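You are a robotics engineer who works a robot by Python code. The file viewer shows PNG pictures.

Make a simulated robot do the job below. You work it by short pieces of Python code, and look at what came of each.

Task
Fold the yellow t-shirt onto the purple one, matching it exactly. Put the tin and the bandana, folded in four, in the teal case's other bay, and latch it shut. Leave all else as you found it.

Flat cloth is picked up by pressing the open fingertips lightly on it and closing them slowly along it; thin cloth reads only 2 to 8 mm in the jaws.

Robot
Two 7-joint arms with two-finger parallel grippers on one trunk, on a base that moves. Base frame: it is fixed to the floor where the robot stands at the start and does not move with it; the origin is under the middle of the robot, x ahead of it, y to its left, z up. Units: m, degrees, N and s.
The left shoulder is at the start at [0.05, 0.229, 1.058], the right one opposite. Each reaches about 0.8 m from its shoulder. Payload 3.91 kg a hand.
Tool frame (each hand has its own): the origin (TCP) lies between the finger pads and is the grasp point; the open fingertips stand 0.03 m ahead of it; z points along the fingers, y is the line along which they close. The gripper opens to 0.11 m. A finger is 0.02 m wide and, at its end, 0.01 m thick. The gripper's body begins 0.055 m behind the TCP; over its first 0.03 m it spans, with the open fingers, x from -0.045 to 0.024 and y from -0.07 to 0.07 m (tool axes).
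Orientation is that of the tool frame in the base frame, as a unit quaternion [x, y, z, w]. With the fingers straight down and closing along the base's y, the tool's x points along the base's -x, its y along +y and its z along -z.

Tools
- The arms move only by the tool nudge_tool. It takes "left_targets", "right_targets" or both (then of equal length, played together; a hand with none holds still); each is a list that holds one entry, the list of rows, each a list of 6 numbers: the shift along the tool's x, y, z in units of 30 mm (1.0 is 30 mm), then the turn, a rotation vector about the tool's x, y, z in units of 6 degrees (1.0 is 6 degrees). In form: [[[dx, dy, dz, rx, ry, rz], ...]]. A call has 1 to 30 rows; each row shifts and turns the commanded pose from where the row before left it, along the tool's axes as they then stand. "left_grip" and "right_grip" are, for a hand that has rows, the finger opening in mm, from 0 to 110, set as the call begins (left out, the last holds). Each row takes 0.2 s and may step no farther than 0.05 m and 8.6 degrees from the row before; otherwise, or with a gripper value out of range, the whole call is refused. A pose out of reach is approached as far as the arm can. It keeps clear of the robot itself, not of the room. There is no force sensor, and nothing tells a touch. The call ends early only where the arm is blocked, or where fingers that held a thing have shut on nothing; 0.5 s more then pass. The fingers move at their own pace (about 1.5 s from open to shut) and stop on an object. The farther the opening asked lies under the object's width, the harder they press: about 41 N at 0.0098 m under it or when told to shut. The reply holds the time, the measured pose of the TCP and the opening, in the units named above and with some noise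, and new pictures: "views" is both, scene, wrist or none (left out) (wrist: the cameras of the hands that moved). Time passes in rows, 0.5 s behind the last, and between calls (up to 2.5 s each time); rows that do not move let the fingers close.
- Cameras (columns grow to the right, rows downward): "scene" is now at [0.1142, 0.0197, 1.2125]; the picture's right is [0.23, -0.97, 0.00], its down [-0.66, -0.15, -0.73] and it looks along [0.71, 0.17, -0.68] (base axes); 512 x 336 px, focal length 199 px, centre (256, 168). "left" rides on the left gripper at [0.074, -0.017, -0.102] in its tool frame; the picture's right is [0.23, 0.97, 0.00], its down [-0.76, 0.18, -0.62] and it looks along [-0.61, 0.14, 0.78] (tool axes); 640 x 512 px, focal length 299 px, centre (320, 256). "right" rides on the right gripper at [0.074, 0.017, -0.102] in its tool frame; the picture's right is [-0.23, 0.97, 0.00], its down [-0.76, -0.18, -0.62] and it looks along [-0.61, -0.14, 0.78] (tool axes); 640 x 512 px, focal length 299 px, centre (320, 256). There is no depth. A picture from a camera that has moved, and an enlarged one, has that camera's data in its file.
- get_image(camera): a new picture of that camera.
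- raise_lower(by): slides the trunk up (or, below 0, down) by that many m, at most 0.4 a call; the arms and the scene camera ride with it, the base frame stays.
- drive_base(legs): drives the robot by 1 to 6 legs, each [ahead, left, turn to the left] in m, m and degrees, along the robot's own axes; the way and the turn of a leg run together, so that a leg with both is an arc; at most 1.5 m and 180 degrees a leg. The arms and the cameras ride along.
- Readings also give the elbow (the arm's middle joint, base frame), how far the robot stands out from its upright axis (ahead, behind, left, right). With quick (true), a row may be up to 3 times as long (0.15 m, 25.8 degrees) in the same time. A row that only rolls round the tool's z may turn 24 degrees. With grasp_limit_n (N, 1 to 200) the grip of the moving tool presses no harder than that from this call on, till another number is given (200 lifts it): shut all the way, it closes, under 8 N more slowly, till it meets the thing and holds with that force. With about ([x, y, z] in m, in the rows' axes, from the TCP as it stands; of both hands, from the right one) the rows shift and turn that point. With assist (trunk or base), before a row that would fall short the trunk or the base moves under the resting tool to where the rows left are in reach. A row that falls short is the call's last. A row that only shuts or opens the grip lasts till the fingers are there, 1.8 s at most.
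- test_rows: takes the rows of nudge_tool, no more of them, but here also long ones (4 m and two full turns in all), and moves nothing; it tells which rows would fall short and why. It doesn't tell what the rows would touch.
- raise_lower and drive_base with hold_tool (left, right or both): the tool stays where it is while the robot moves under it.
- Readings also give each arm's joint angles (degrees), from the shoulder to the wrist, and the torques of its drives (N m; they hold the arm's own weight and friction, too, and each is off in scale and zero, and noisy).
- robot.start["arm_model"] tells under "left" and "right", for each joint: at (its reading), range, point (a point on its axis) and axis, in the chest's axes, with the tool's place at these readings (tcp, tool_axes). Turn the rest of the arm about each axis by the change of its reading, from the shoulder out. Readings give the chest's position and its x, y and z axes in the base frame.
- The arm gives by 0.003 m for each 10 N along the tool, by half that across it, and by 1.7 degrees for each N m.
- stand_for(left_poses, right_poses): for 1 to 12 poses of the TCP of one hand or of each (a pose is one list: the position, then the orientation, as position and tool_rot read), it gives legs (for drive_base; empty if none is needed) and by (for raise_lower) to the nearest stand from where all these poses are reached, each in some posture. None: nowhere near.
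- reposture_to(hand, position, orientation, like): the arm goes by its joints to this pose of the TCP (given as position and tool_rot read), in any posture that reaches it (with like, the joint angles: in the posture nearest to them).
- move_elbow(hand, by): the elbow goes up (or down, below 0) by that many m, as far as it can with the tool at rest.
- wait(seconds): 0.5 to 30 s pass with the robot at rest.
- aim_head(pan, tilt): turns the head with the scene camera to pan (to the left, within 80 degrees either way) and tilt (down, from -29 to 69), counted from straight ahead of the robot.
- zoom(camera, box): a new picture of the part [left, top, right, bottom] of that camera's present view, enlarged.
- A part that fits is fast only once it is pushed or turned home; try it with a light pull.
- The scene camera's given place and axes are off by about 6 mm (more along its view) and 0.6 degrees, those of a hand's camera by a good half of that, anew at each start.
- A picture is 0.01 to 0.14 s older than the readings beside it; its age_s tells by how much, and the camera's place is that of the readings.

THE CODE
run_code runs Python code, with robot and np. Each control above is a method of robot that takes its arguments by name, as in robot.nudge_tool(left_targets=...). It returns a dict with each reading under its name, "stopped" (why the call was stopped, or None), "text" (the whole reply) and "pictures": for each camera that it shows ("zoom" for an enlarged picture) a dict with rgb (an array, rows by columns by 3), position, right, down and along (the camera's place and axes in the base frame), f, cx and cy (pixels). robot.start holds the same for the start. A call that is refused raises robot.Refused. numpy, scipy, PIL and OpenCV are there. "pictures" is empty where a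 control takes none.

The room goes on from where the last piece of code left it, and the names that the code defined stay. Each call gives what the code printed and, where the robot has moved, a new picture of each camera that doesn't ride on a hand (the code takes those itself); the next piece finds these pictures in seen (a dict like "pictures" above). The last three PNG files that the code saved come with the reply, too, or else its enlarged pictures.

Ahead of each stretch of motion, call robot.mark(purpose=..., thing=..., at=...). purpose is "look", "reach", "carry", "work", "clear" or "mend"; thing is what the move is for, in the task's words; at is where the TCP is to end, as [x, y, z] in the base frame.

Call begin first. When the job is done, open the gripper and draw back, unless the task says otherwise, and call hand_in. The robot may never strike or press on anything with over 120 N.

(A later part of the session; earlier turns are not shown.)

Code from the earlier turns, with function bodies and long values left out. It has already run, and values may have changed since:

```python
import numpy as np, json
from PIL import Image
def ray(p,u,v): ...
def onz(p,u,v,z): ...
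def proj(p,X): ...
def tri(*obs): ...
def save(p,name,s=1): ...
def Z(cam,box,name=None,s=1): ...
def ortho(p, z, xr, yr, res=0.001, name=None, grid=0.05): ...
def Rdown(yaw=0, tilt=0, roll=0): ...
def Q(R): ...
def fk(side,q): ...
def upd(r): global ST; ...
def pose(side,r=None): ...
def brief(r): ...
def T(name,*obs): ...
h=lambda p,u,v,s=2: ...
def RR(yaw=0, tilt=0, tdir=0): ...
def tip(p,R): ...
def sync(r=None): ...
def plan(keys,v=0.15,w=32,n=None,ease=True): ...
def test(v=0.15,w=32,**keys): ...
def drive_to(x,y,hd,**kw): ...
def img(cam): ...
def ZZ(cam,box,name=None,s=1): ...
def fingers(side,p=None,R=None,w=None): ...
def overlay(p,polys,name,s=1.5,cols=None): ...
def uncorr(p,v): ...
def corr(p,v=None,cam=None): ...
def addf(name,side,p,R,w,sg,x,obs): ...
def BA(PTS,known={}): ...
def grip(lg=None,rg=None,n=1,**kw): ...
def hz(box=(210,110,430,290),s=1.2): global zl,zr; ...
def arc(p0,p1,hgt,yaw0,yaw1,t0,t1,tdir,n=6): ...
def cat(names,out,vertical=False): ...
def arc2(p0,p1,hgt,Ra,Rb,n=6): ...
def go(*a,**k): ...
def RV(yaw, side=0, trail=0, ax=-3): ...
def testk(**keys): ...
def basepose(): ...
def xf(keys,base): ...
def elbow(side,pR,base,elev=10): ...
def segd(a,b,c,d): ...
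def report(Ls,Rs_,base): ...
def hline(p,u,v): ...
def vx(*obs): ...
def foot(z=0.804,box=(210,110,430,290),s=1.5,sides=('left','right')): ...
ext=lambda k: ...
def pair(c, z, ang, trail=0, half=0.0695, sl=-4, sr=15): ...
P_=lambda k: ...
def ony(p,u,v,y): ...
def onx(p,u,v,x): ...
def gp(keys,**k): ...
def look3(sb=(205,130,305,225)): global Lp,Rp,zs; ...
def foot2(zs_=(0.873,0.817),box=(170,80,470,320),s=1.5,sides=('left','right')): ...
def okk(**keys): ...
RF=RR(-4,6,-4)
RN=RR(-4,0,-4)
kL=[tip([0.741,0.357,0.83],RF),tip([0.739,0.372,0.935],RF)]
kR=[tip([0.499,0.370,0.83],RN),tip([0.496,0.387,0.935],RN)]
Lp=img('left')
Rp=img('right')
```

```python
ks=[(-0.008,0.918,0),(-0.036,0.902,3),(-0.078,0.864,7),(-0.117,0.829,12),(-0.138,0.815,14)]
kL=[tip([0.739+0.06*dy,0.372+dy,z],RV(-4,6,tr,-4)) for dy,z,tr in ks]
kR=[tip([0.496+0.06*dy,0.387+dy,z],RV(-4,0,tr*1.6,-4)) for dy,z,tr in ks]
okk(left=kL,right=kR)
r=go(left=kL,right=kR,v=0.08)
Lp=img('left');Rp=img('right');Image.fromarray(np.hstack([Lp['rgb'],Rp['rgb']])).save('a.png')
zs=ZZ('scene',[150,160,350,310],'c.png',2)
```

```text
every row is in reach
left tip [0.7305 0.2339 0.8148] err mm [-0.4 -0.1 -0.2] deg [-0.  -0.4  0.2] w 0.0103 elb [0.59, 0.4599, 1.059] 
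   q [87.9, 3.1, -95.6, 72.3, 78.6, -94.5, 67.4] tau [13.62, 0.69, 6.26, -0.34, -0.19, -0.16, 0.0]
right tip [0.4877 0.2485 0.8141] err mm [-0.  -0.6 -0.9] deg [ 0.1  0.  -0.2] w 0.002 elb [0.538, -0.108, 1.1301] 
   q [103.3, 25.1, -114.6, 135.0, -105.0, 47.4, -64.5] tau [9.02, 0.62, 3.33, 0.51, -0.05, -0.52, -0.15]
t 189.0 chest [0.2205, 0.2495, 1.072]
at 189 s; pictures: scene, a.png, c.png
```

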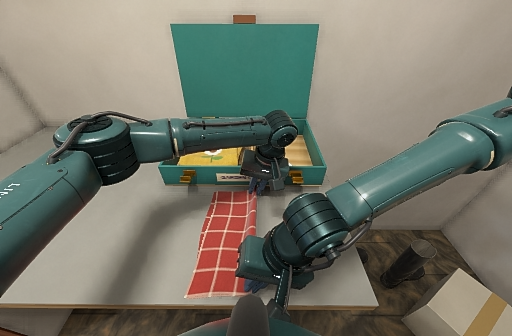

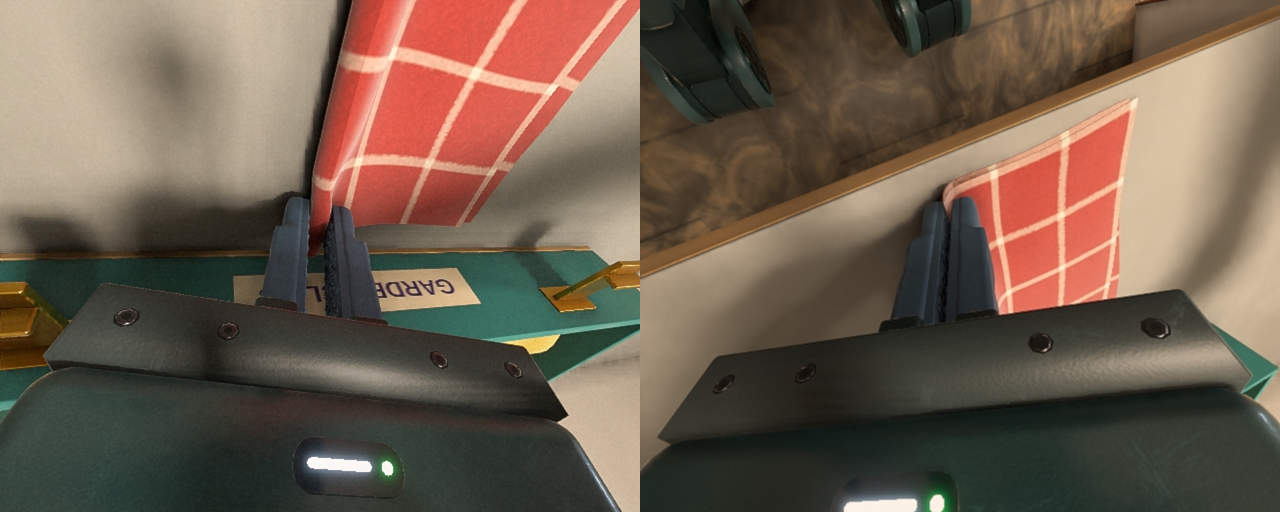

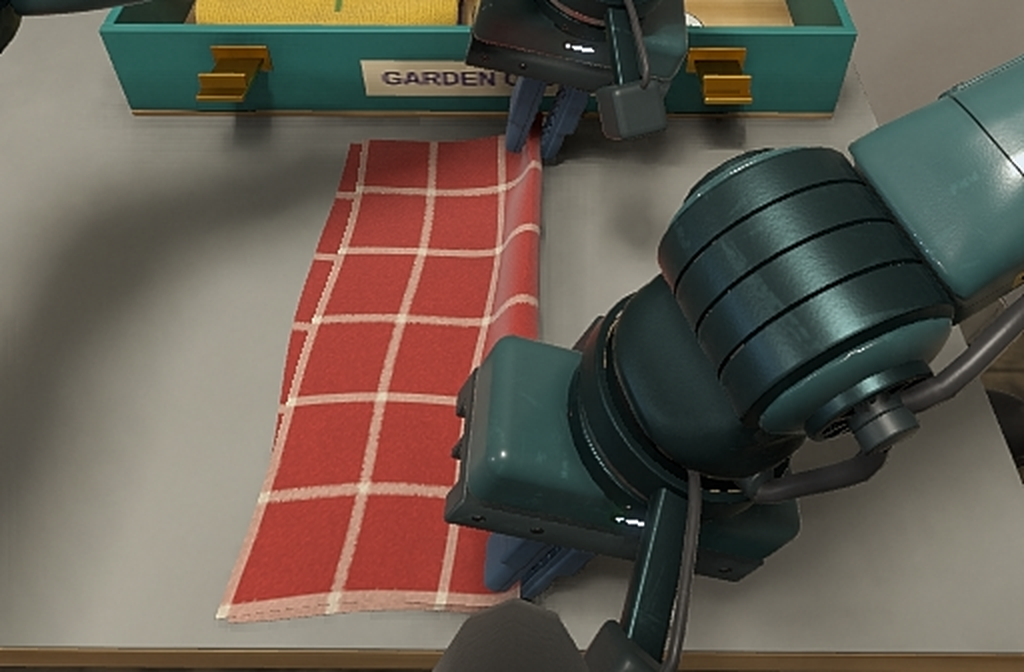

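```python
robot.mark(purpose='clear',thing='bandana',at=[0.725,0.22,0.89])
r=grip(30,26)
kL=[tip([0.729,0.222,0.832],RV(-4,6,14,-4)),tip([0.715,0.24,0.875],RV(-12,4,8,-4))];kR=[tip([0.487,0.236,0.832],RV(-4,0,22,-4)),tip([0.495,0.225,0.875],RV(-12,0,18,-4))]
Rbl=RV(-94,-12,0,86);Rbr=RV(-94,18,0,86)
kL+=[tip([0.68,0.34,0.885],RV(-50,0,-4,-4)),tip([0.616,0.365,0.85],Rbl)];kR+=[tip([0.54,0.22,0.885],RV(-50,0,18,-4)),tip([0.607,0.235,0.85],Rbr)]
okk(left=kL,right=kR)
robot.mark(purpose='reach',thing='middle of the halved bandana',at=[0.616,0.365,0.833])
r=go(left=kL,right=kR,v=0.15,w=38)
Lp=img('left');Rp=img('right');Image.fromarray(np.hstack([Lp['rgb'],Rp['rgb']])).save('a.png')
Sb=ZZ('scene',[150,160,350,310]);ortho(Sb,0.803,(0.45,0.78),(0.18,0.42),0.0005,'t1.png',0.02);ortho(Lp,0.803,(0.45,0.78),(0.18,0.42),0.0005,'t2.png',0.02);ortho(Rp,0.803,(0.45,0.78),(0.18,0.42),0.0005,'t3.png',0.02);cat(['t1.png','t2.png','t3.png'],'b.png')
```

```text
left tip [0.7307 0.2341 0.8151] err mm [0.  0.1 0.2] w 0.0304 tau [13.18, 0.67, 6.2, -0.14, -0.12, -0.23, 0.04]
right tip [0.4876 0.2485 0.814 ] err mm [-0.1 -0.6 -1. ] w 0.026 tau [9.51, 1.13, 3.41, 0.01, 0.0, -0.41, -0.21]
t 189.8
every row is in reach
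left tip [0.6161 0.3654 0.8499] err mm [-0.   0.4 -0. ] deg [ 0.1 -0.3 -0.1] w 0.0304 elb [0.505, 0.6891, 1.047] 
   q [82.4, 49.3, -82.6, 118.9, 90.8, -82.7, -22.7] tau [8.82, 1.2, 6.42, 0.53, 0.03, 0.25, 0.04]
right tip [0.607  0.2344 0.8487] err mm [ 0.  -0.6 -1.2] deg [-0.2  0.1  0.1] w 0.026 elb [0.5311, -0.1062, 1.1621] 
   q [109.5, 24.6, -114.3, 112.3, -76.1, 51.4, -8.1] tau [11.71, 0.59, 4.43, -1.32, 0.05, -0.39, -0.2]
t 193.0 chest [0.2204, 0.2498, 1.0728]
at 193 s; pictures: scene, a.png, b.png
```

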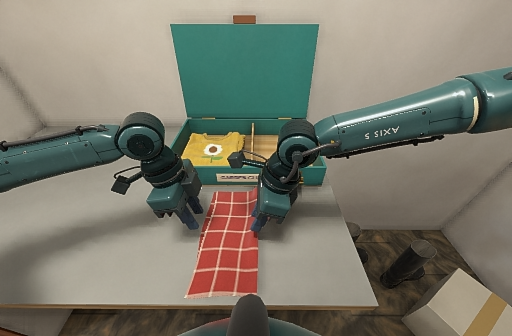

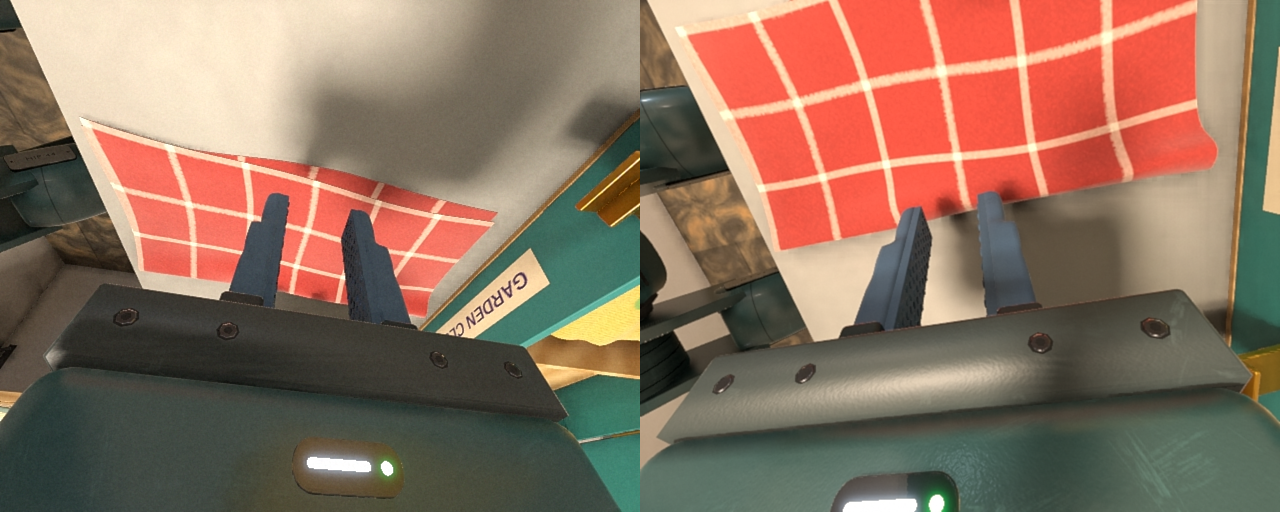

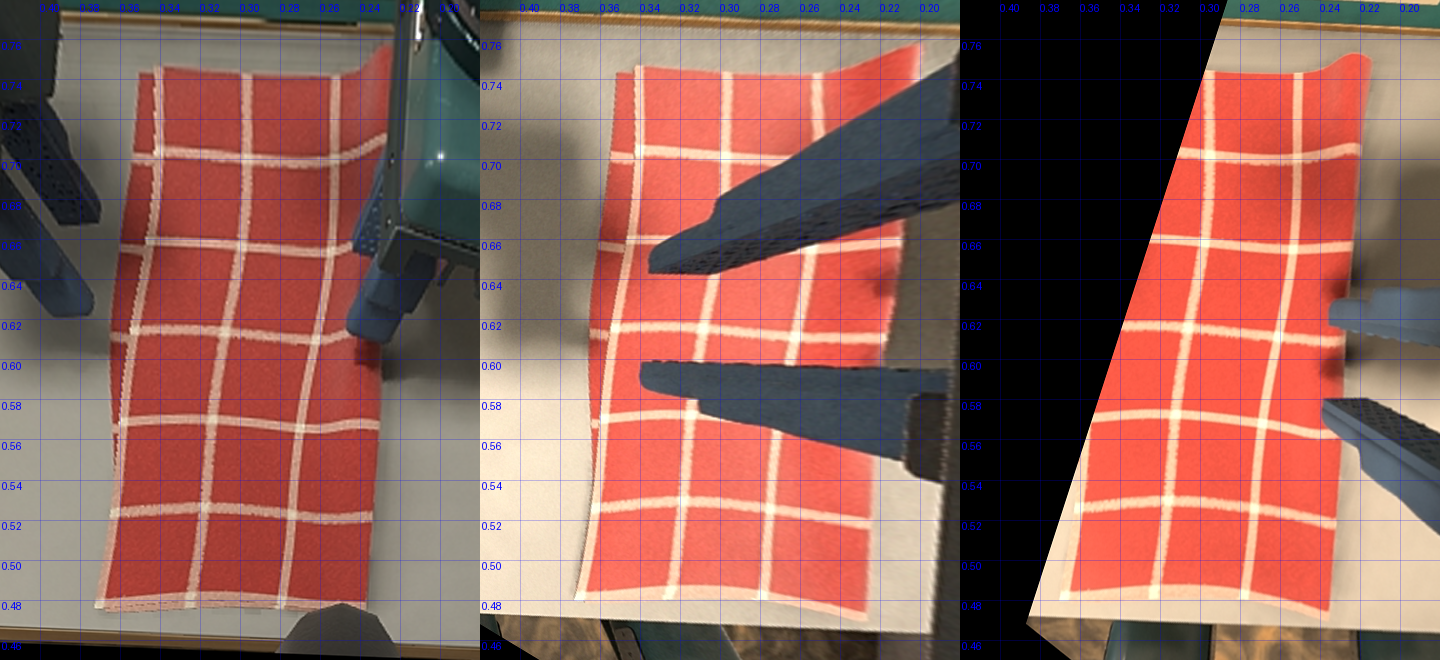

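```python
Rbl=RV(-95,-17,0,85);Rbr=RV(-93,16,0,87)
kL=[tip([0.6115,0.3525,0.82],Rbl)];kR=[tip([0.608,0.243,0.82],Rbr)]
okk(left=kL,right=kR)
r=go(left=kL,right=kR,lg=44,rg=44,v=0.06)
foot(0.805)
```

```text
every row is in reach
left tip [0.6114 0.3526 0.8199] err mm [-0.2  0.1 -0.1] deg [ 0.1 -0.1 -0.1] w 0.0444 elb [0.4989, 0.6931, 1.0269] 
   q [77.1, 50.2, -83.3, 118.9, 88.4, -75.8, -25.4] tau [9.45, 0.8, 6.37, 0.43, 0.17, 0.19, 0.05]
right tip [0.6073 0.2421 0.8196] err mm [-0.8 -0.7 -0.3] deg [-0.2 -0.  -0.1] w 0.044 elb [0.5419, -0.085, 1.1527] 
   q [107.5, 20.5, -117.1, 110.0, -78.5, 49.7, -7.0] tau [12.04, 1.43, 4.08, -0.97, 0.04, -0.37, -0.18]
t 194.1 chest [0.2204, 0.2496, 1.0728]
at 194 s; pictures: scene, a.png, b.png
```

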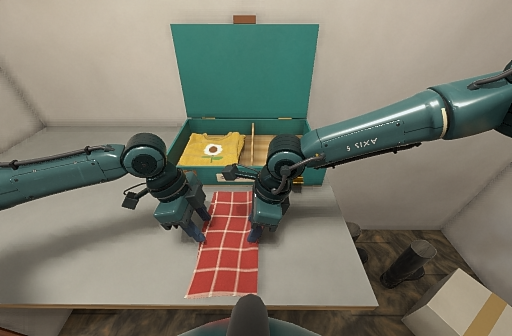

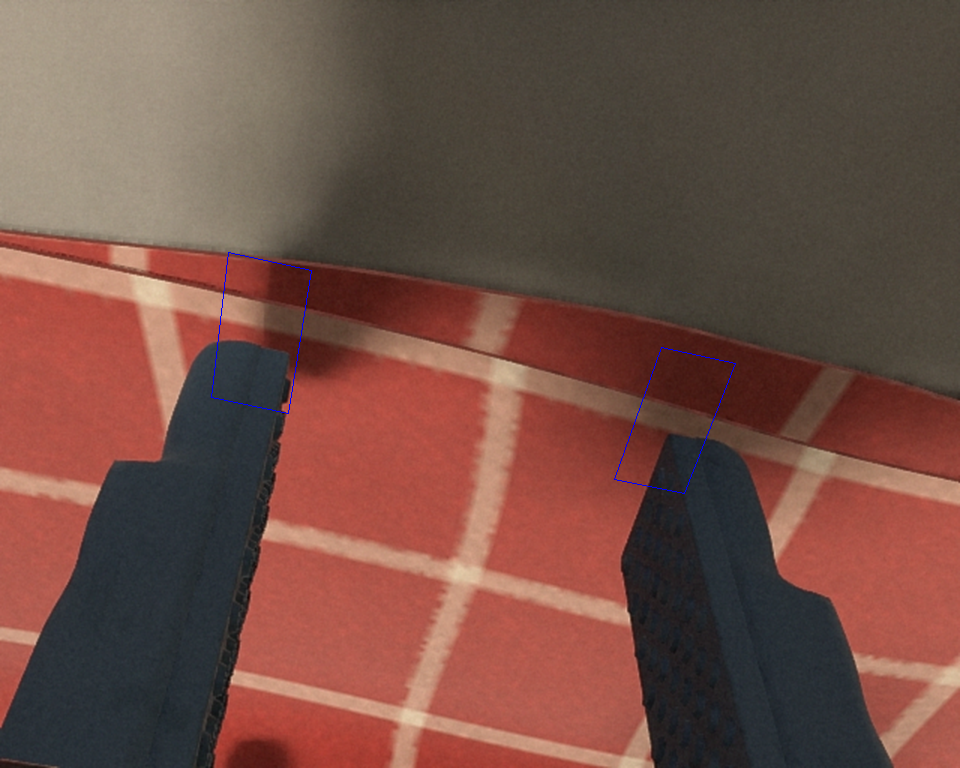

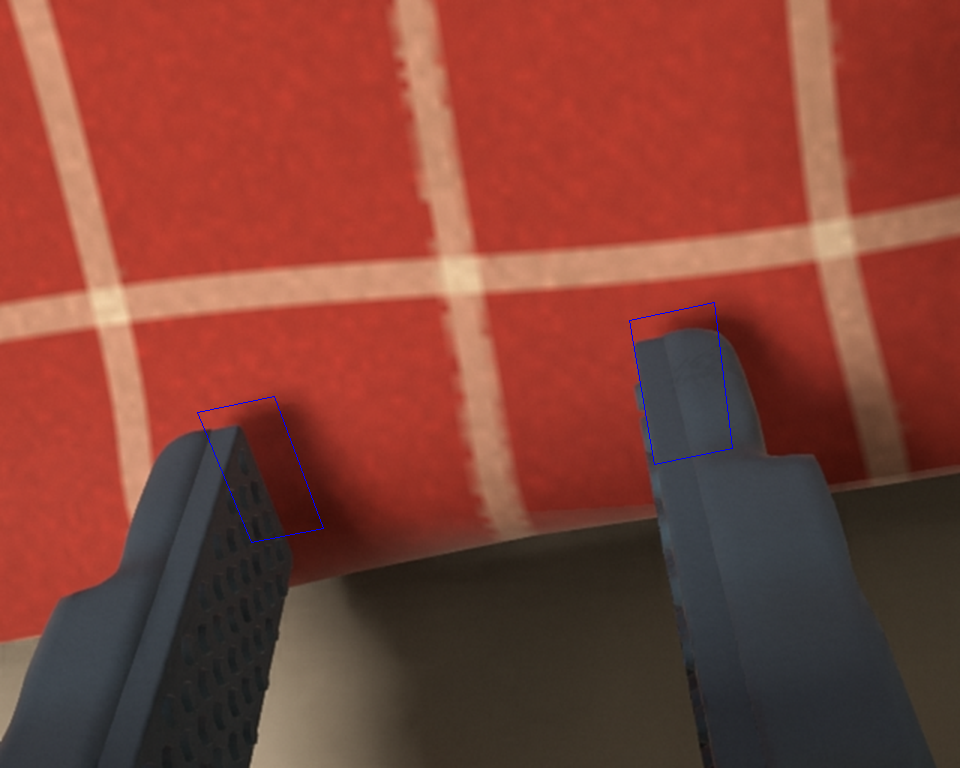

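```python
Rbl=RV(-92,-17,0,88)
r=go(left=[tip([0.6115,0.3522,0.8028],Rbl)],right=[tip([0.608,0.243,0.8045],Rbr)],v=0.03)
hz()
```

```text
left tip [0.6112 0.3521 0.805 ] err mm [-0.4 -0.1  2.2] deg [-0.1 -0.3 -0. ] w 0.0444 elb [0.496, 0.693, 1.0211] 
   q [75.2, 50.4, -84.2, 119.3, 85.1, -73.7, -22.0] tau [7.54, 1.77, 4.82, 0.77, 0.02, -0.01, 0.06]
right tip [0.6077 0.2426 0.8069] err mm [-0.5 -0.3  2.4] deg [-0.1 -0.4 -0.2] w 0.044 elb [0.5448, -0.0831, 1.147] 
   q [106.1, 20.0, -118.2, 109.7, -80.7, 48.2, -6.2] tau [10.1, -0.04, 2.35, -1.07, 0.06, -0.01, -0.15]
t 195.1 chest [0.2195, 0.2495, 1.0729]
at 195 s; pictures: scene, a.png, b.png
```

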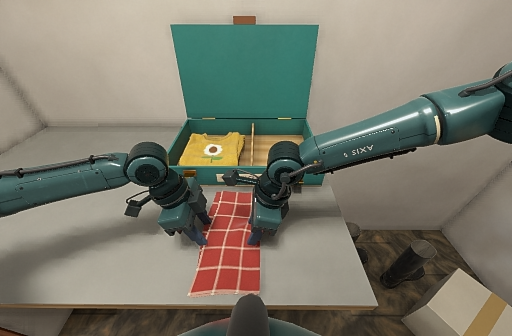

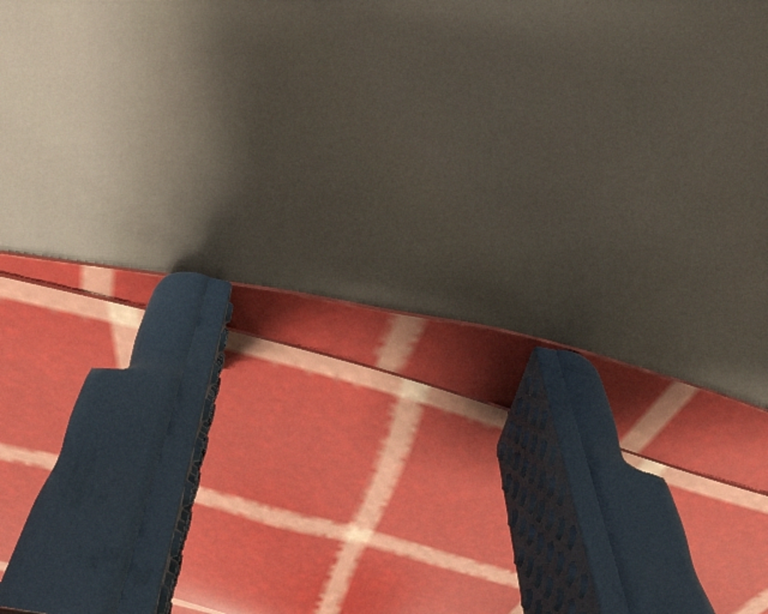

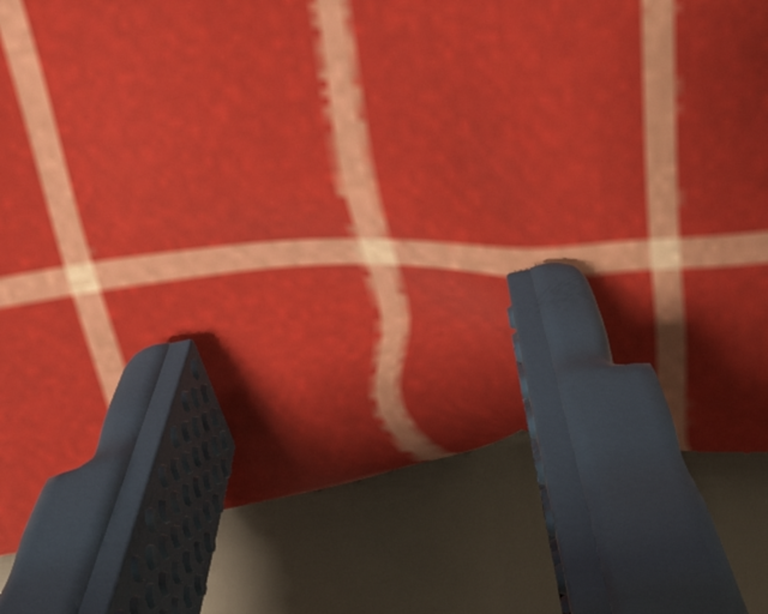

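```python
r=go(left=[tip([0.6115,0.3522,0.8085],Rbl),tip([0.6115,0.3495,0.8085],Rbl),tip([0.6115,0.3495,0.8028],Rbl)],n=4,ease=False)
zl0=ZZ('left',(210,110,430,290),'c.png',1.0)
robot.mark(purpose='work',thing='fold the bandana in four',at=[0.611,0.358,0.97])
r=grip(0,0,grasp_limit_n=7.5)
hz()
```

```text
left tip [0.6116 0.3493 0.8049] err mm [-0.  -0.2  2.1] deg [ 0.  -0.2 -0. ] w 0.0444 elb [0.4979, 0.6909, 1.0199] 
   q [75.2, 49.9, -84.1, 119.1, 85.1, -74.0, -21.7] tau [7.88, 1.77, 5.12, 0.71, -0.08, 0.09, -0.06]
t 196.2 chest [0.2196, 0.2495, 1.0727]
left tip [0.612  0.3491 0.8049] err mm [ 0.5 -0.4  2.1] w 0.0029 tau [7.8, 1.37, 4.82, 0.4, 0.06, 0.0, -0.01]
right tip [0.6081 0.2432 0.8068] err mm [-0.1  0.2  2.3] w 0.0031 tau [9.35, 1.56, 1.58, -0.74, 0.05, 0.18, -0.22]
t 200.3
at 200 s; pictures: scene, c.png, a.png, b.png
```

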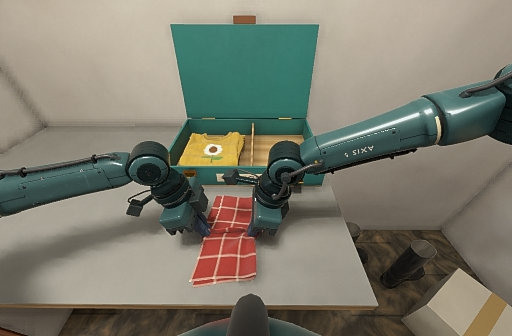

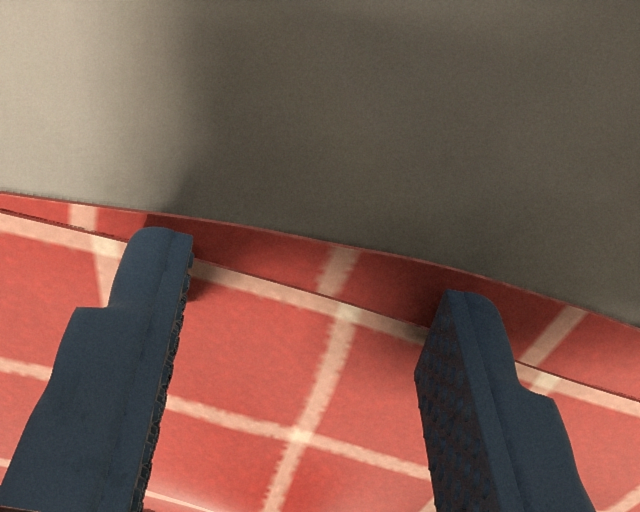

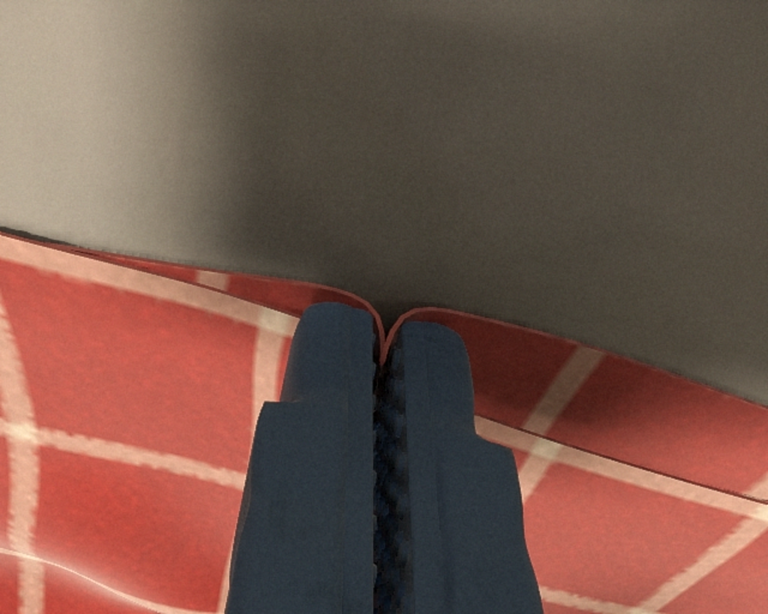

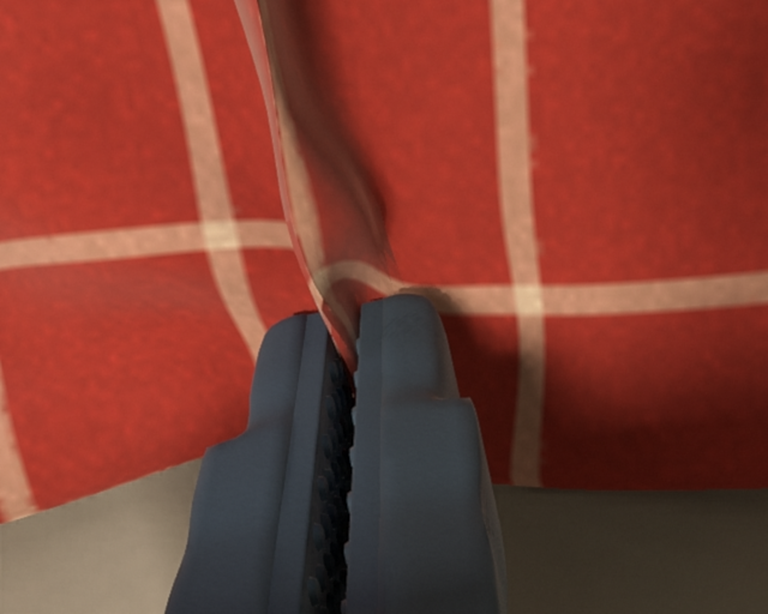

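```python
kL=[tip([0.6115,0.3495,0.84],Rbl),tip([0.615,0.35,0.94],Rbl),tip([0.64,0.352,1.02],RV(-92.5,-15,-15,87.5))]
kR=[tip([0.608,0.243,0.842],Rbr),tip([0.611,0.2425,0.942],Rbr),tip([0.6355,0.2445,1.021],RV(-92.5,15,-15,87.5))]
okk(left=kL,right=kR)
r=go(left=kL,right=kR,lg=0,rg=0,pre=3,v=0.1,grasp_limit_n=25)
Lp=img('left');Rp=img('right');Image.fromarray(np.hstack([Lp['rgb'],Rp['rgb']])).save('a.png')
zs=ZZ('scene',[170,100,300,220],'c.png',2)
```

```text
every row is in reach
left tip [0.6397 0.3512 1.0199] err mm [-0.2 -0.7 -0.1] deg [-0.1  0.2 -0.2] w 0.0024 elb [0.5099, 0.6811, 1.118] 
   q [99.8, 47.1, -70.7, 117.8, 99.3, -91.1, -18.8] tau [8.72, 1.03, 5.73, -1.84, -0.3, -0.13, -0.02]
right tip [0.6352 0.2442 1.0205] err mm [-0.4 -0.3 -0.5] deg [ 0.  -0.1 -0.2] w 0.0022 elb [0.4878, -0.096, 1.2511] 
   q [128.5, 23.3, -103.5, 108.0, -68.0, 65.4, -10.1] tau [10.01, 1.59, 3.41, -3.53, -0.2, 0.08, -0.21]
t 203.8 chest [0.2206, 0.2497, 1.0731]
at 205 s; pictures: scene, a.png, c.png
```

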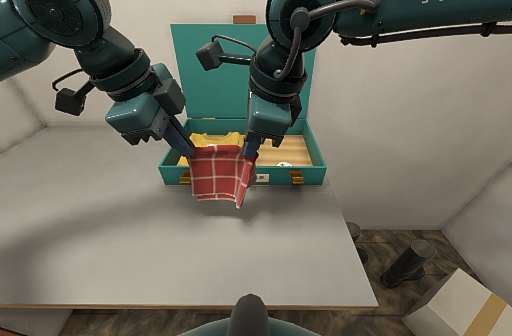

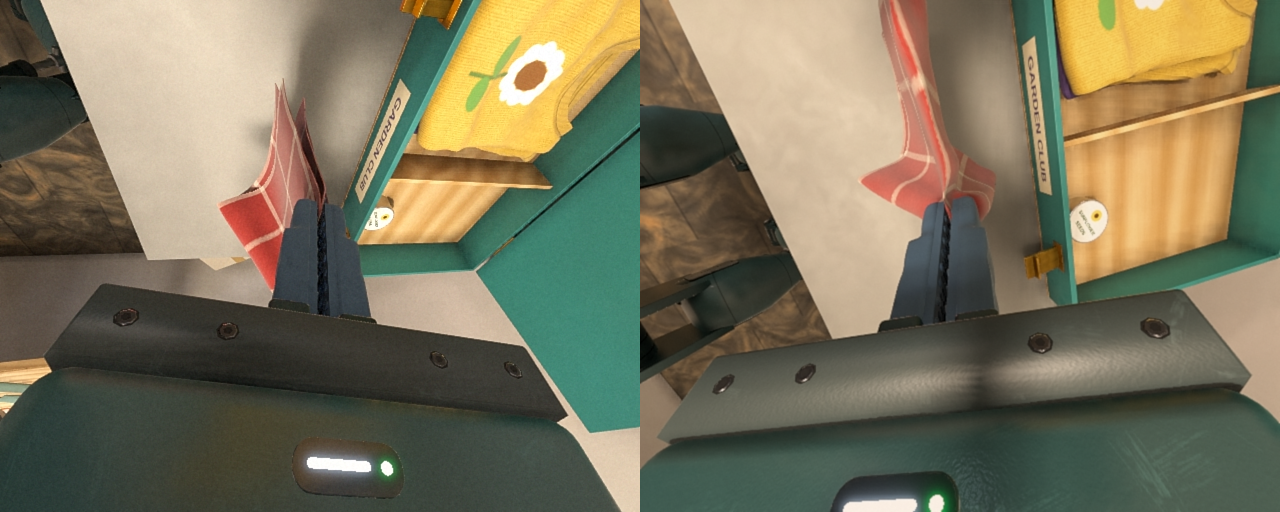

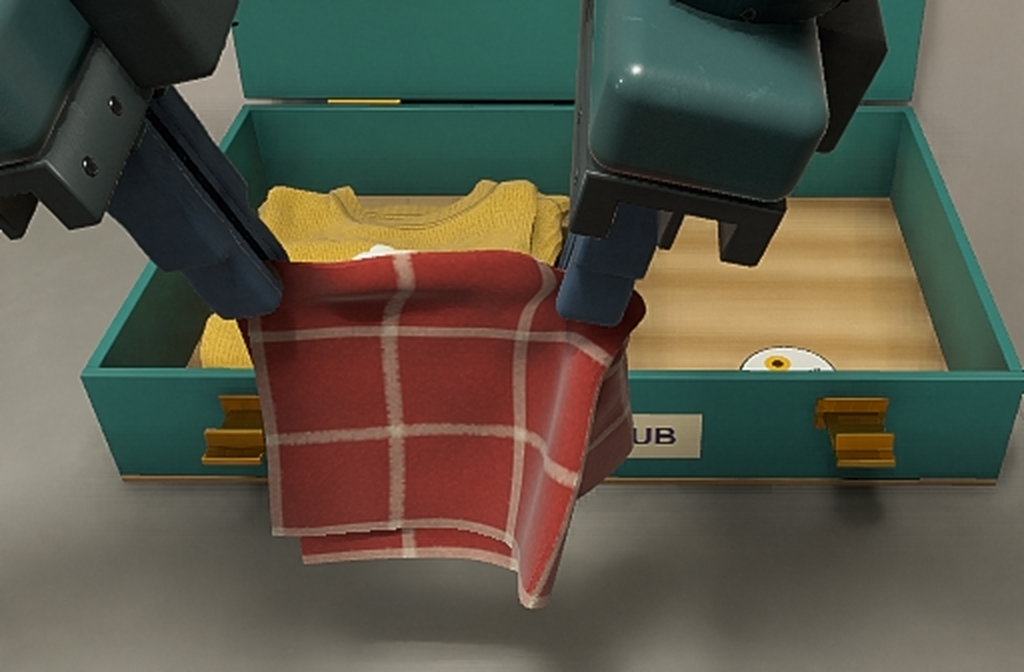

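```python
robot.mark(purpose='carry',thing='folded bandana into the other bay',at=[0.87,0.196,0.853])
drive_to(0.285,0.135,-2.5)
def pb(x,y,z,tr): return pair((x,y),z,87.5,tr,0.0555,-15,15)
k1=[pb(0.86,0.145,1.02,-28),pb(1.015,0.131,0.99,-42),pb(1.035,0.130,0.928,-42)]
k2=[pb(0.99,0.131,0.912,-36),pb(0.955,0.132,0.893,-28),pb(0.91,0.134,0.855,-17),pb(0.872,0.135,0.825,-8)]
okk(left=[k[0] for k in k1+k2],right=[k[1] for k in k1+k2])
r=gp(k1,v=0.13)
look3((200,90,320,200))
```

```text
t 206.7 stopped None base [0.2822, 0.1361, -2.6] chest [0.2847, 0.136, 1.0732]
  left [0.697  0.2466 1.0482] z [ 0.234 -0.271 -0.934] y [ 0.966 -0.045  0.255] w 0.0024 elb [0.5739, 0.568, 1.1178] q [99.8, 47.2, -70.7, 117.8, 99.3, -91.1, -18.9]
  right [0.6914 0.1234 1.048 ] z [ 0.261  0.247 -0.933] y [ 0.965 -0.045  0.259] w 0.0022 elb [0.5519, -0.2089, 1.2509] q [128.4, 23.3, -103.5, 108.0, -68.0, 65.4, -10.1]
every row is in reach
left tip [1.0377 0.1843 0.9269] err mm [ 0.3 -1.  -1.1] deg [-0.3 -0.1 -0.2] w 0.0024 elb [0.6499, 0.4171, 1.059] 
   q [86.9, 16.1, -79.9, 52.3, 70.3, -52.5, -57.0] tau [15.34, 2.64, 5.62, -0.03, -0.57, 0.35, -0.02]
right tip [1.0321 0.0743 0.9268] err mm [-0.5 -0.3 -1.2] deg [ 0.3 -0.1  0.1] w 0.0022 elb [0.6309, -0.1309, 1.1139] 
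   q [98.9, 7.6, -109.1, 47.2, -87.0, 41.0, -50.8] tau [17.89, 2.54, 2.68, -3.21, -0.29, -0.27, -0.25]
t 211.3 chest [0.2847, 0.1358, 1.0722]
at 212 s; pictures: scene, a.png, c.png
```

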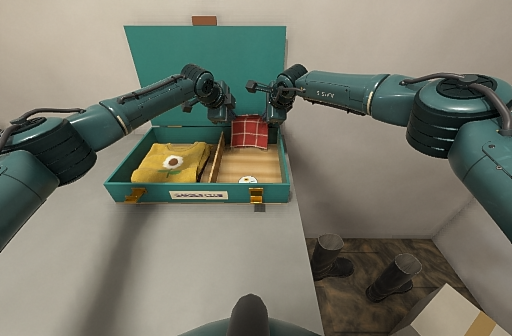

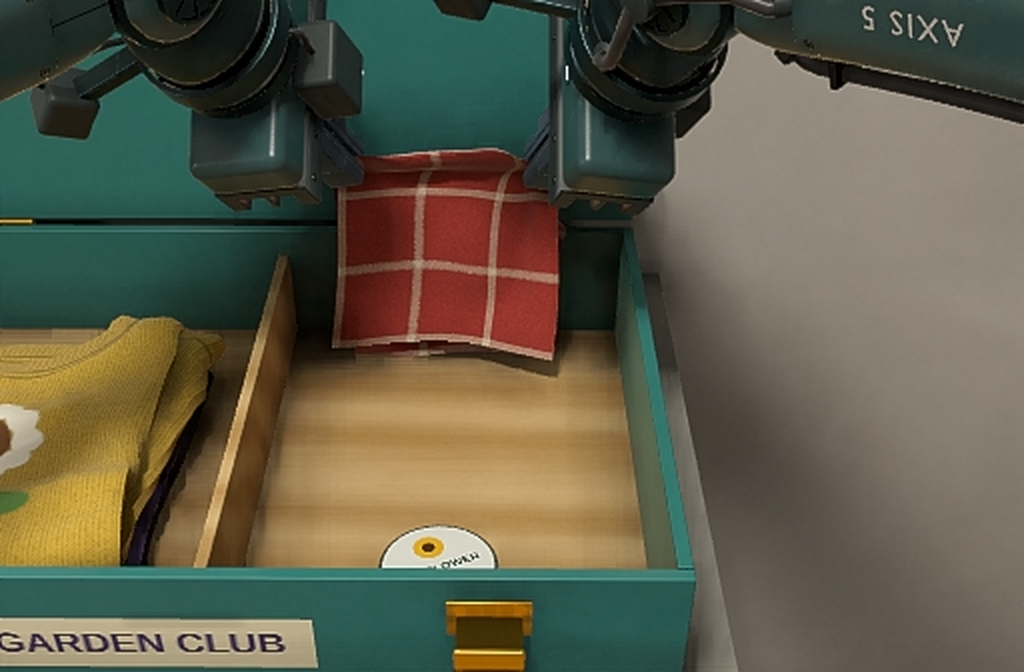

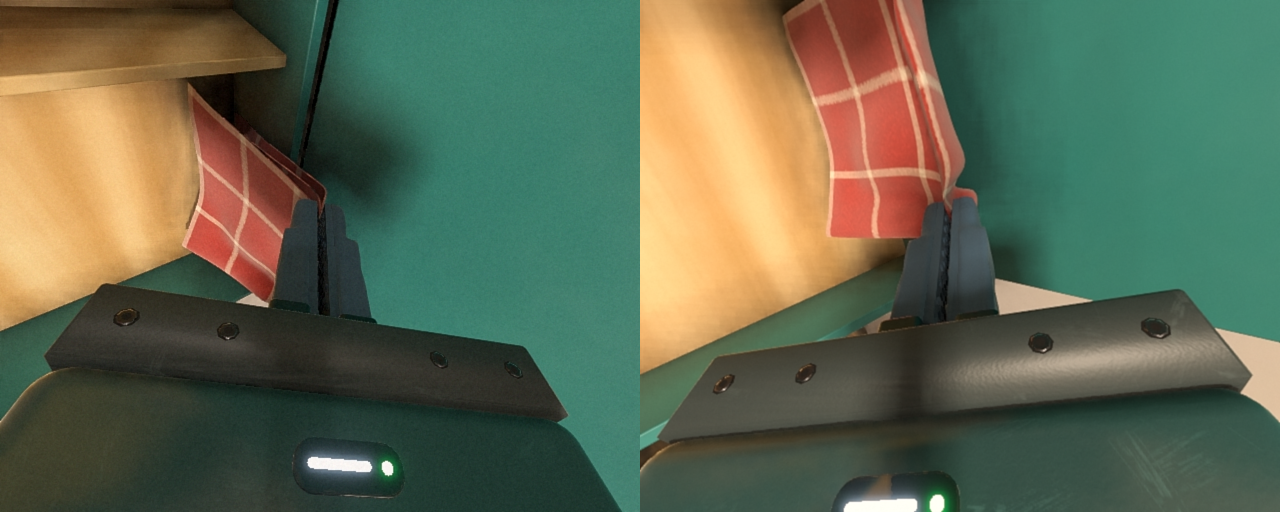

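```python
r=gp([pb(1.005,0.131,0.918,-38),pb(0.962,0.132,0.900,-30)],v=0.07)
look3((200,100,320,200))
```

```text
left tip [0.9642 0.1865 0.9002] err mm [-0.2 -0.9  0.2] deg [-0.   0.1 -0.2] w 0.0024 elb [0.6409, 0.452, 1.0538] 
   q [85.7, 22.8, -79.9, 67.7, 73.7, -64.3, -48.4] tau [14.36, 1.86, 6.43, -0.53, -0.42, 0.02, -0.02]
right tip [0.9591 0.077  0.9   ] err mm [-0.6  0.3 -0.1] deg [ 0.3 -0.1  0. ] w 0.0022 elb [0.622, -0.1651, 1.133] 
   q [102.6, 14.1, -111.5, 63.9, -83.3, 47.8, -42.4] tau [16.57, 2.27, 3.36, -3.33, -0.23, -0.1, -0.25]
t 213.2 chest [0.2847, 0.1358, 1.073]
at 213 s; pictures: scene, a.png, c.png
```

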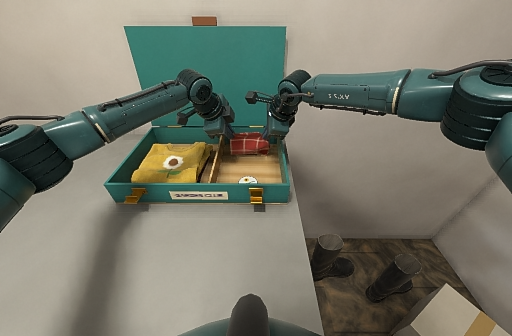

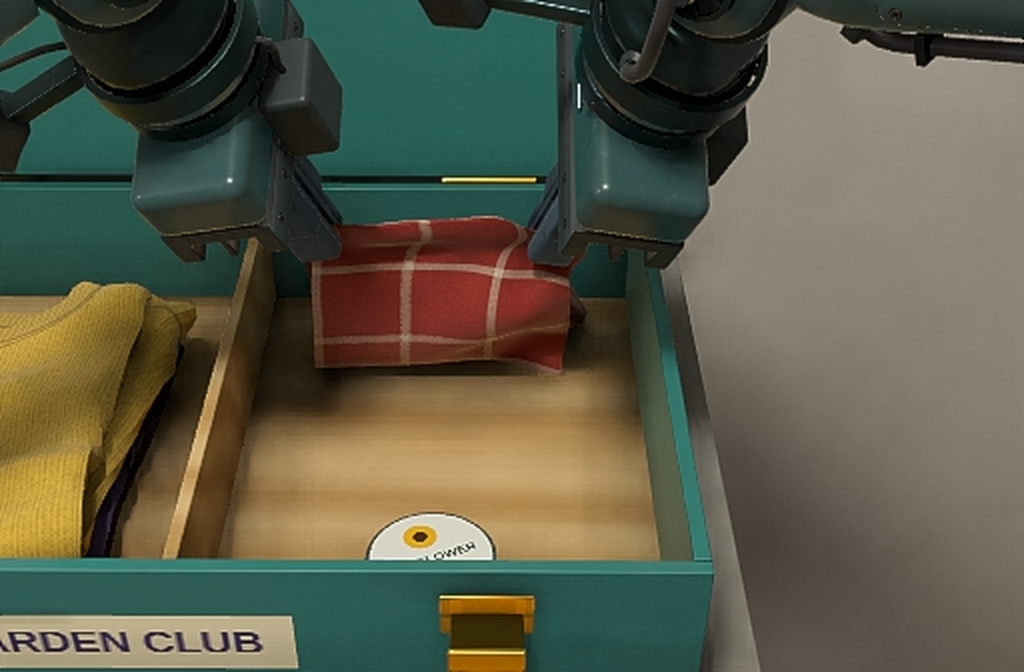

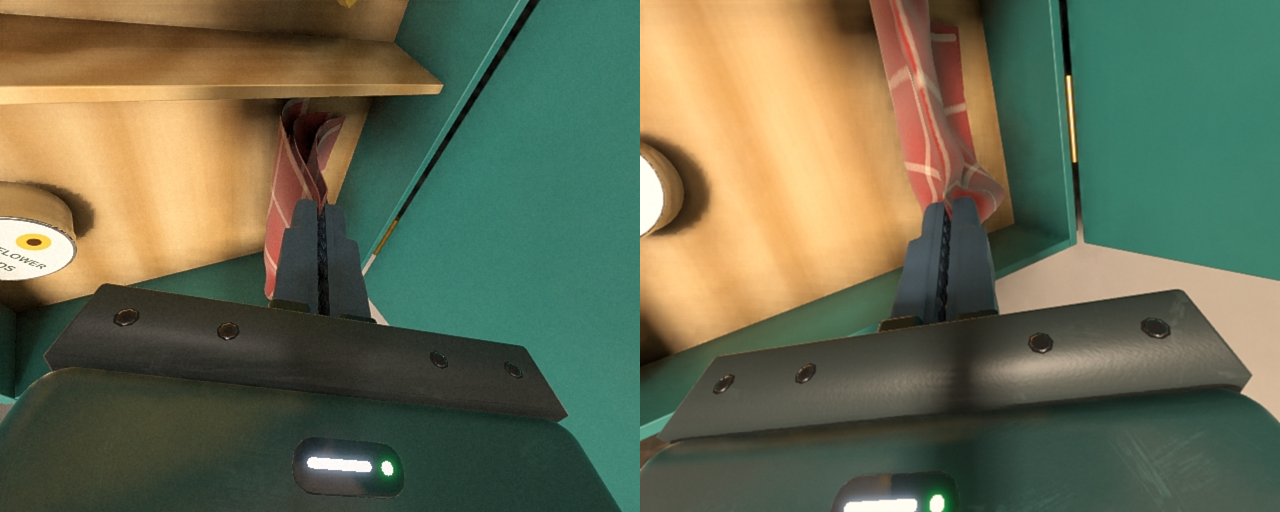

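```python
r=gp([pb(0.915,0.134,0.862,-18),pb(0.876,0.135,0.826,-8)],v=0.07)
look3((200,110,320,200))
```

```text
left tip [0.8782 0.1893 0.826 ] err mm [-0.3 -1.  -0.1] deg [-0.3 -0.2  0. ] w 0.0024 elb [0.636, 0.4602, 1.028] 
   q [80.6, 24.3, -80.9, 71.0, 85.3, -75.4, -45.8] tau [13.62, 2.43, 6.09, 0.24, -0.32, -0.2, 0.01]
right tip [0.8741 0.0794 0.8265] err mm [ 0.4 -0.3  0.4] deg [ 0.3 -0.4  0.1] w 0.0022 elb [0.6239, -0.1749, 1.102] 
   q [96.7, 15.9, -109.4, 67.0, -72.2, 59.8, -44.4] tau [15.15, 1.61, 3.13, -2.13, -0.18, 0.13, -0.18]
t 215.3 chest [0.2846, 0.1358, 1.0727]
at 215 s; pictures: scene, a.png, c.png
```

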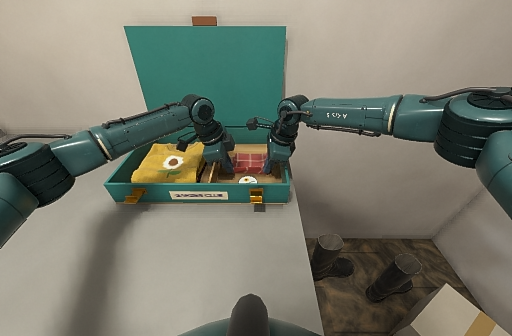

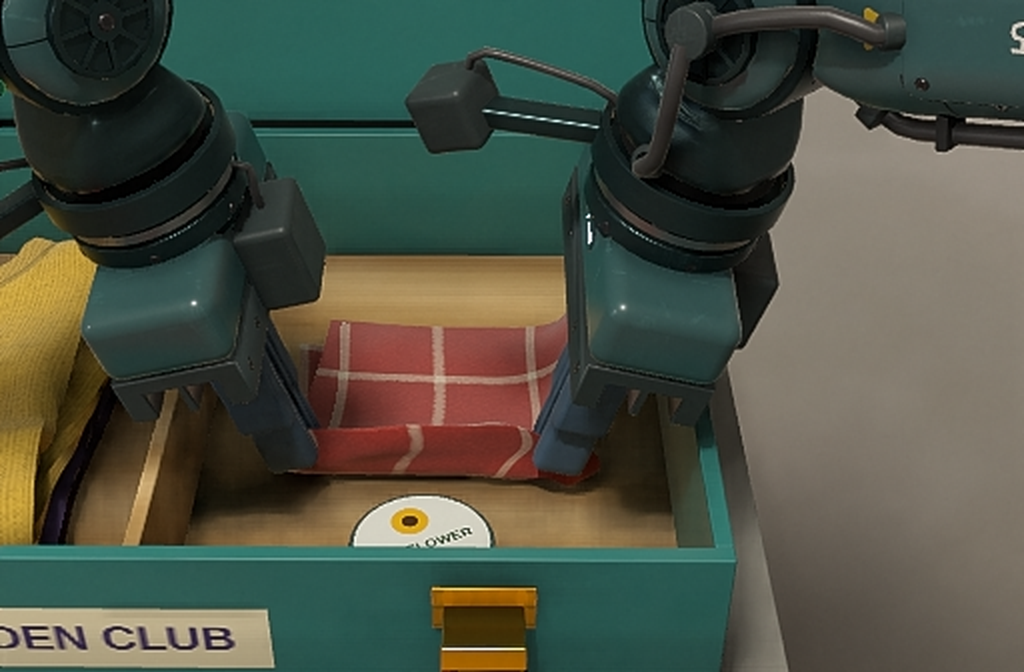

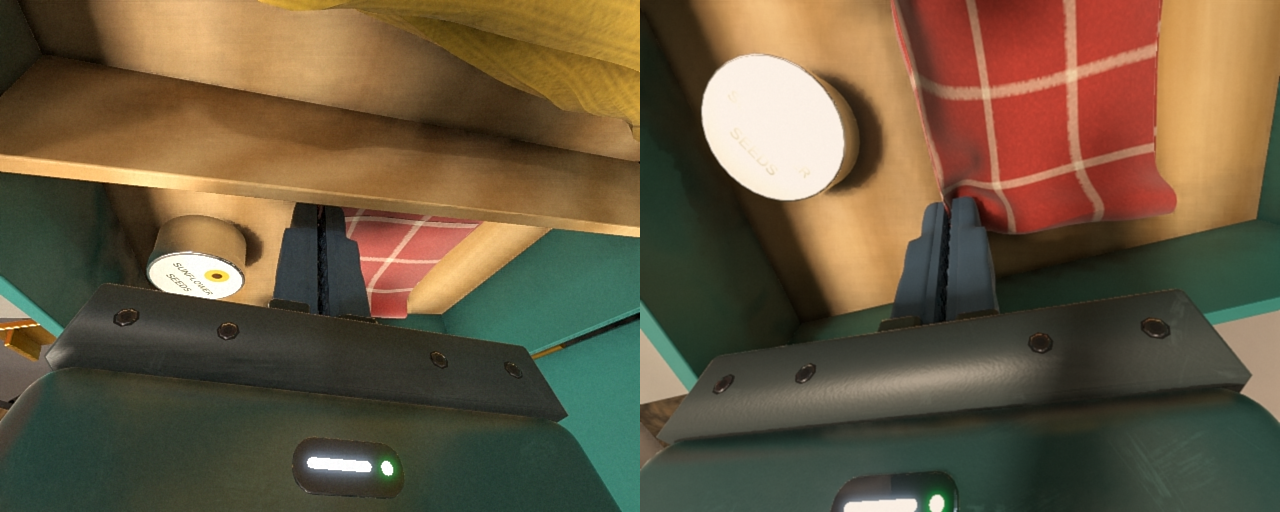

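```python
robot.mark(purpose='clear',thing='bandana',at=[0.86,0.22,0.97])
r=grip(28,28)
k=[pb(0.866,0.135,0.85,-8),pb(0.862,0.135,0.90,-8),pair((0.86,0.135),0.95,87.5,-10,0.085,-8,10)]
okk(left=[q[0] for q in k],right=[q[1] for q in k])
r=gp(k,v=0.1)
look3((200,125,310,200))
ortho(Lp,0.812,(0.76,1.08),(0.0,0.26),0.0005,'t1.png',0.02);ortho(Rp,0.812,(0.76,1.08),(0.0,0.26),0.0005,'t2.png',0.02);cat(['t1.png','t2.png'],'b.png')
```

```text
left tip [0.8785 0.1905 0.8261] err mm [-0.  -0.1  0.1] w 0.0284 tau [14.22, 0.03, 6.58, 0.79, 0.11, 0.27, 0.02]
right tip [0.8729 0.0795 0.8263] err mm [-0.8  0.   0.3] w 0.0282 tau [15.83, 0.22, 4.29, -1.65, 0.17, -0.34, -0.22]
t 216.3
every row is in reach
left tip [0.8637 0.2199 0.9505] err mm [ 0.2 -0.   0.5] deg [ 0.   0.3 -0. ] w 0.0284 elb [0.634, 0.472, 1.098] 
   q [94.3, 26.7, -79.6, 76.2, 88.6, -90.5, -41.1] tau [13.58, -0.18, 6.82, -0.44, -0.02, 0.1, -0.04]
right tip [0.8557 0.0497 0.9506] err mm [-0.5 -0.4  0.6] deg [-0.   0.1  0. ] w 0.0282 elb [0.6009, -0.195, 1.1762] 
   q [111.3, 19.9, -107.8, 73.6, -69.0, 72.5, -40.8] tau [14.76, 1.12, 4.3, -2.68, 0.11, -0.24, -0.27]
t 218.2 chest [0.2846, 0.1359, 1.073]
at 218 s; pictures: scene, a.png, c.png, b.png
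```

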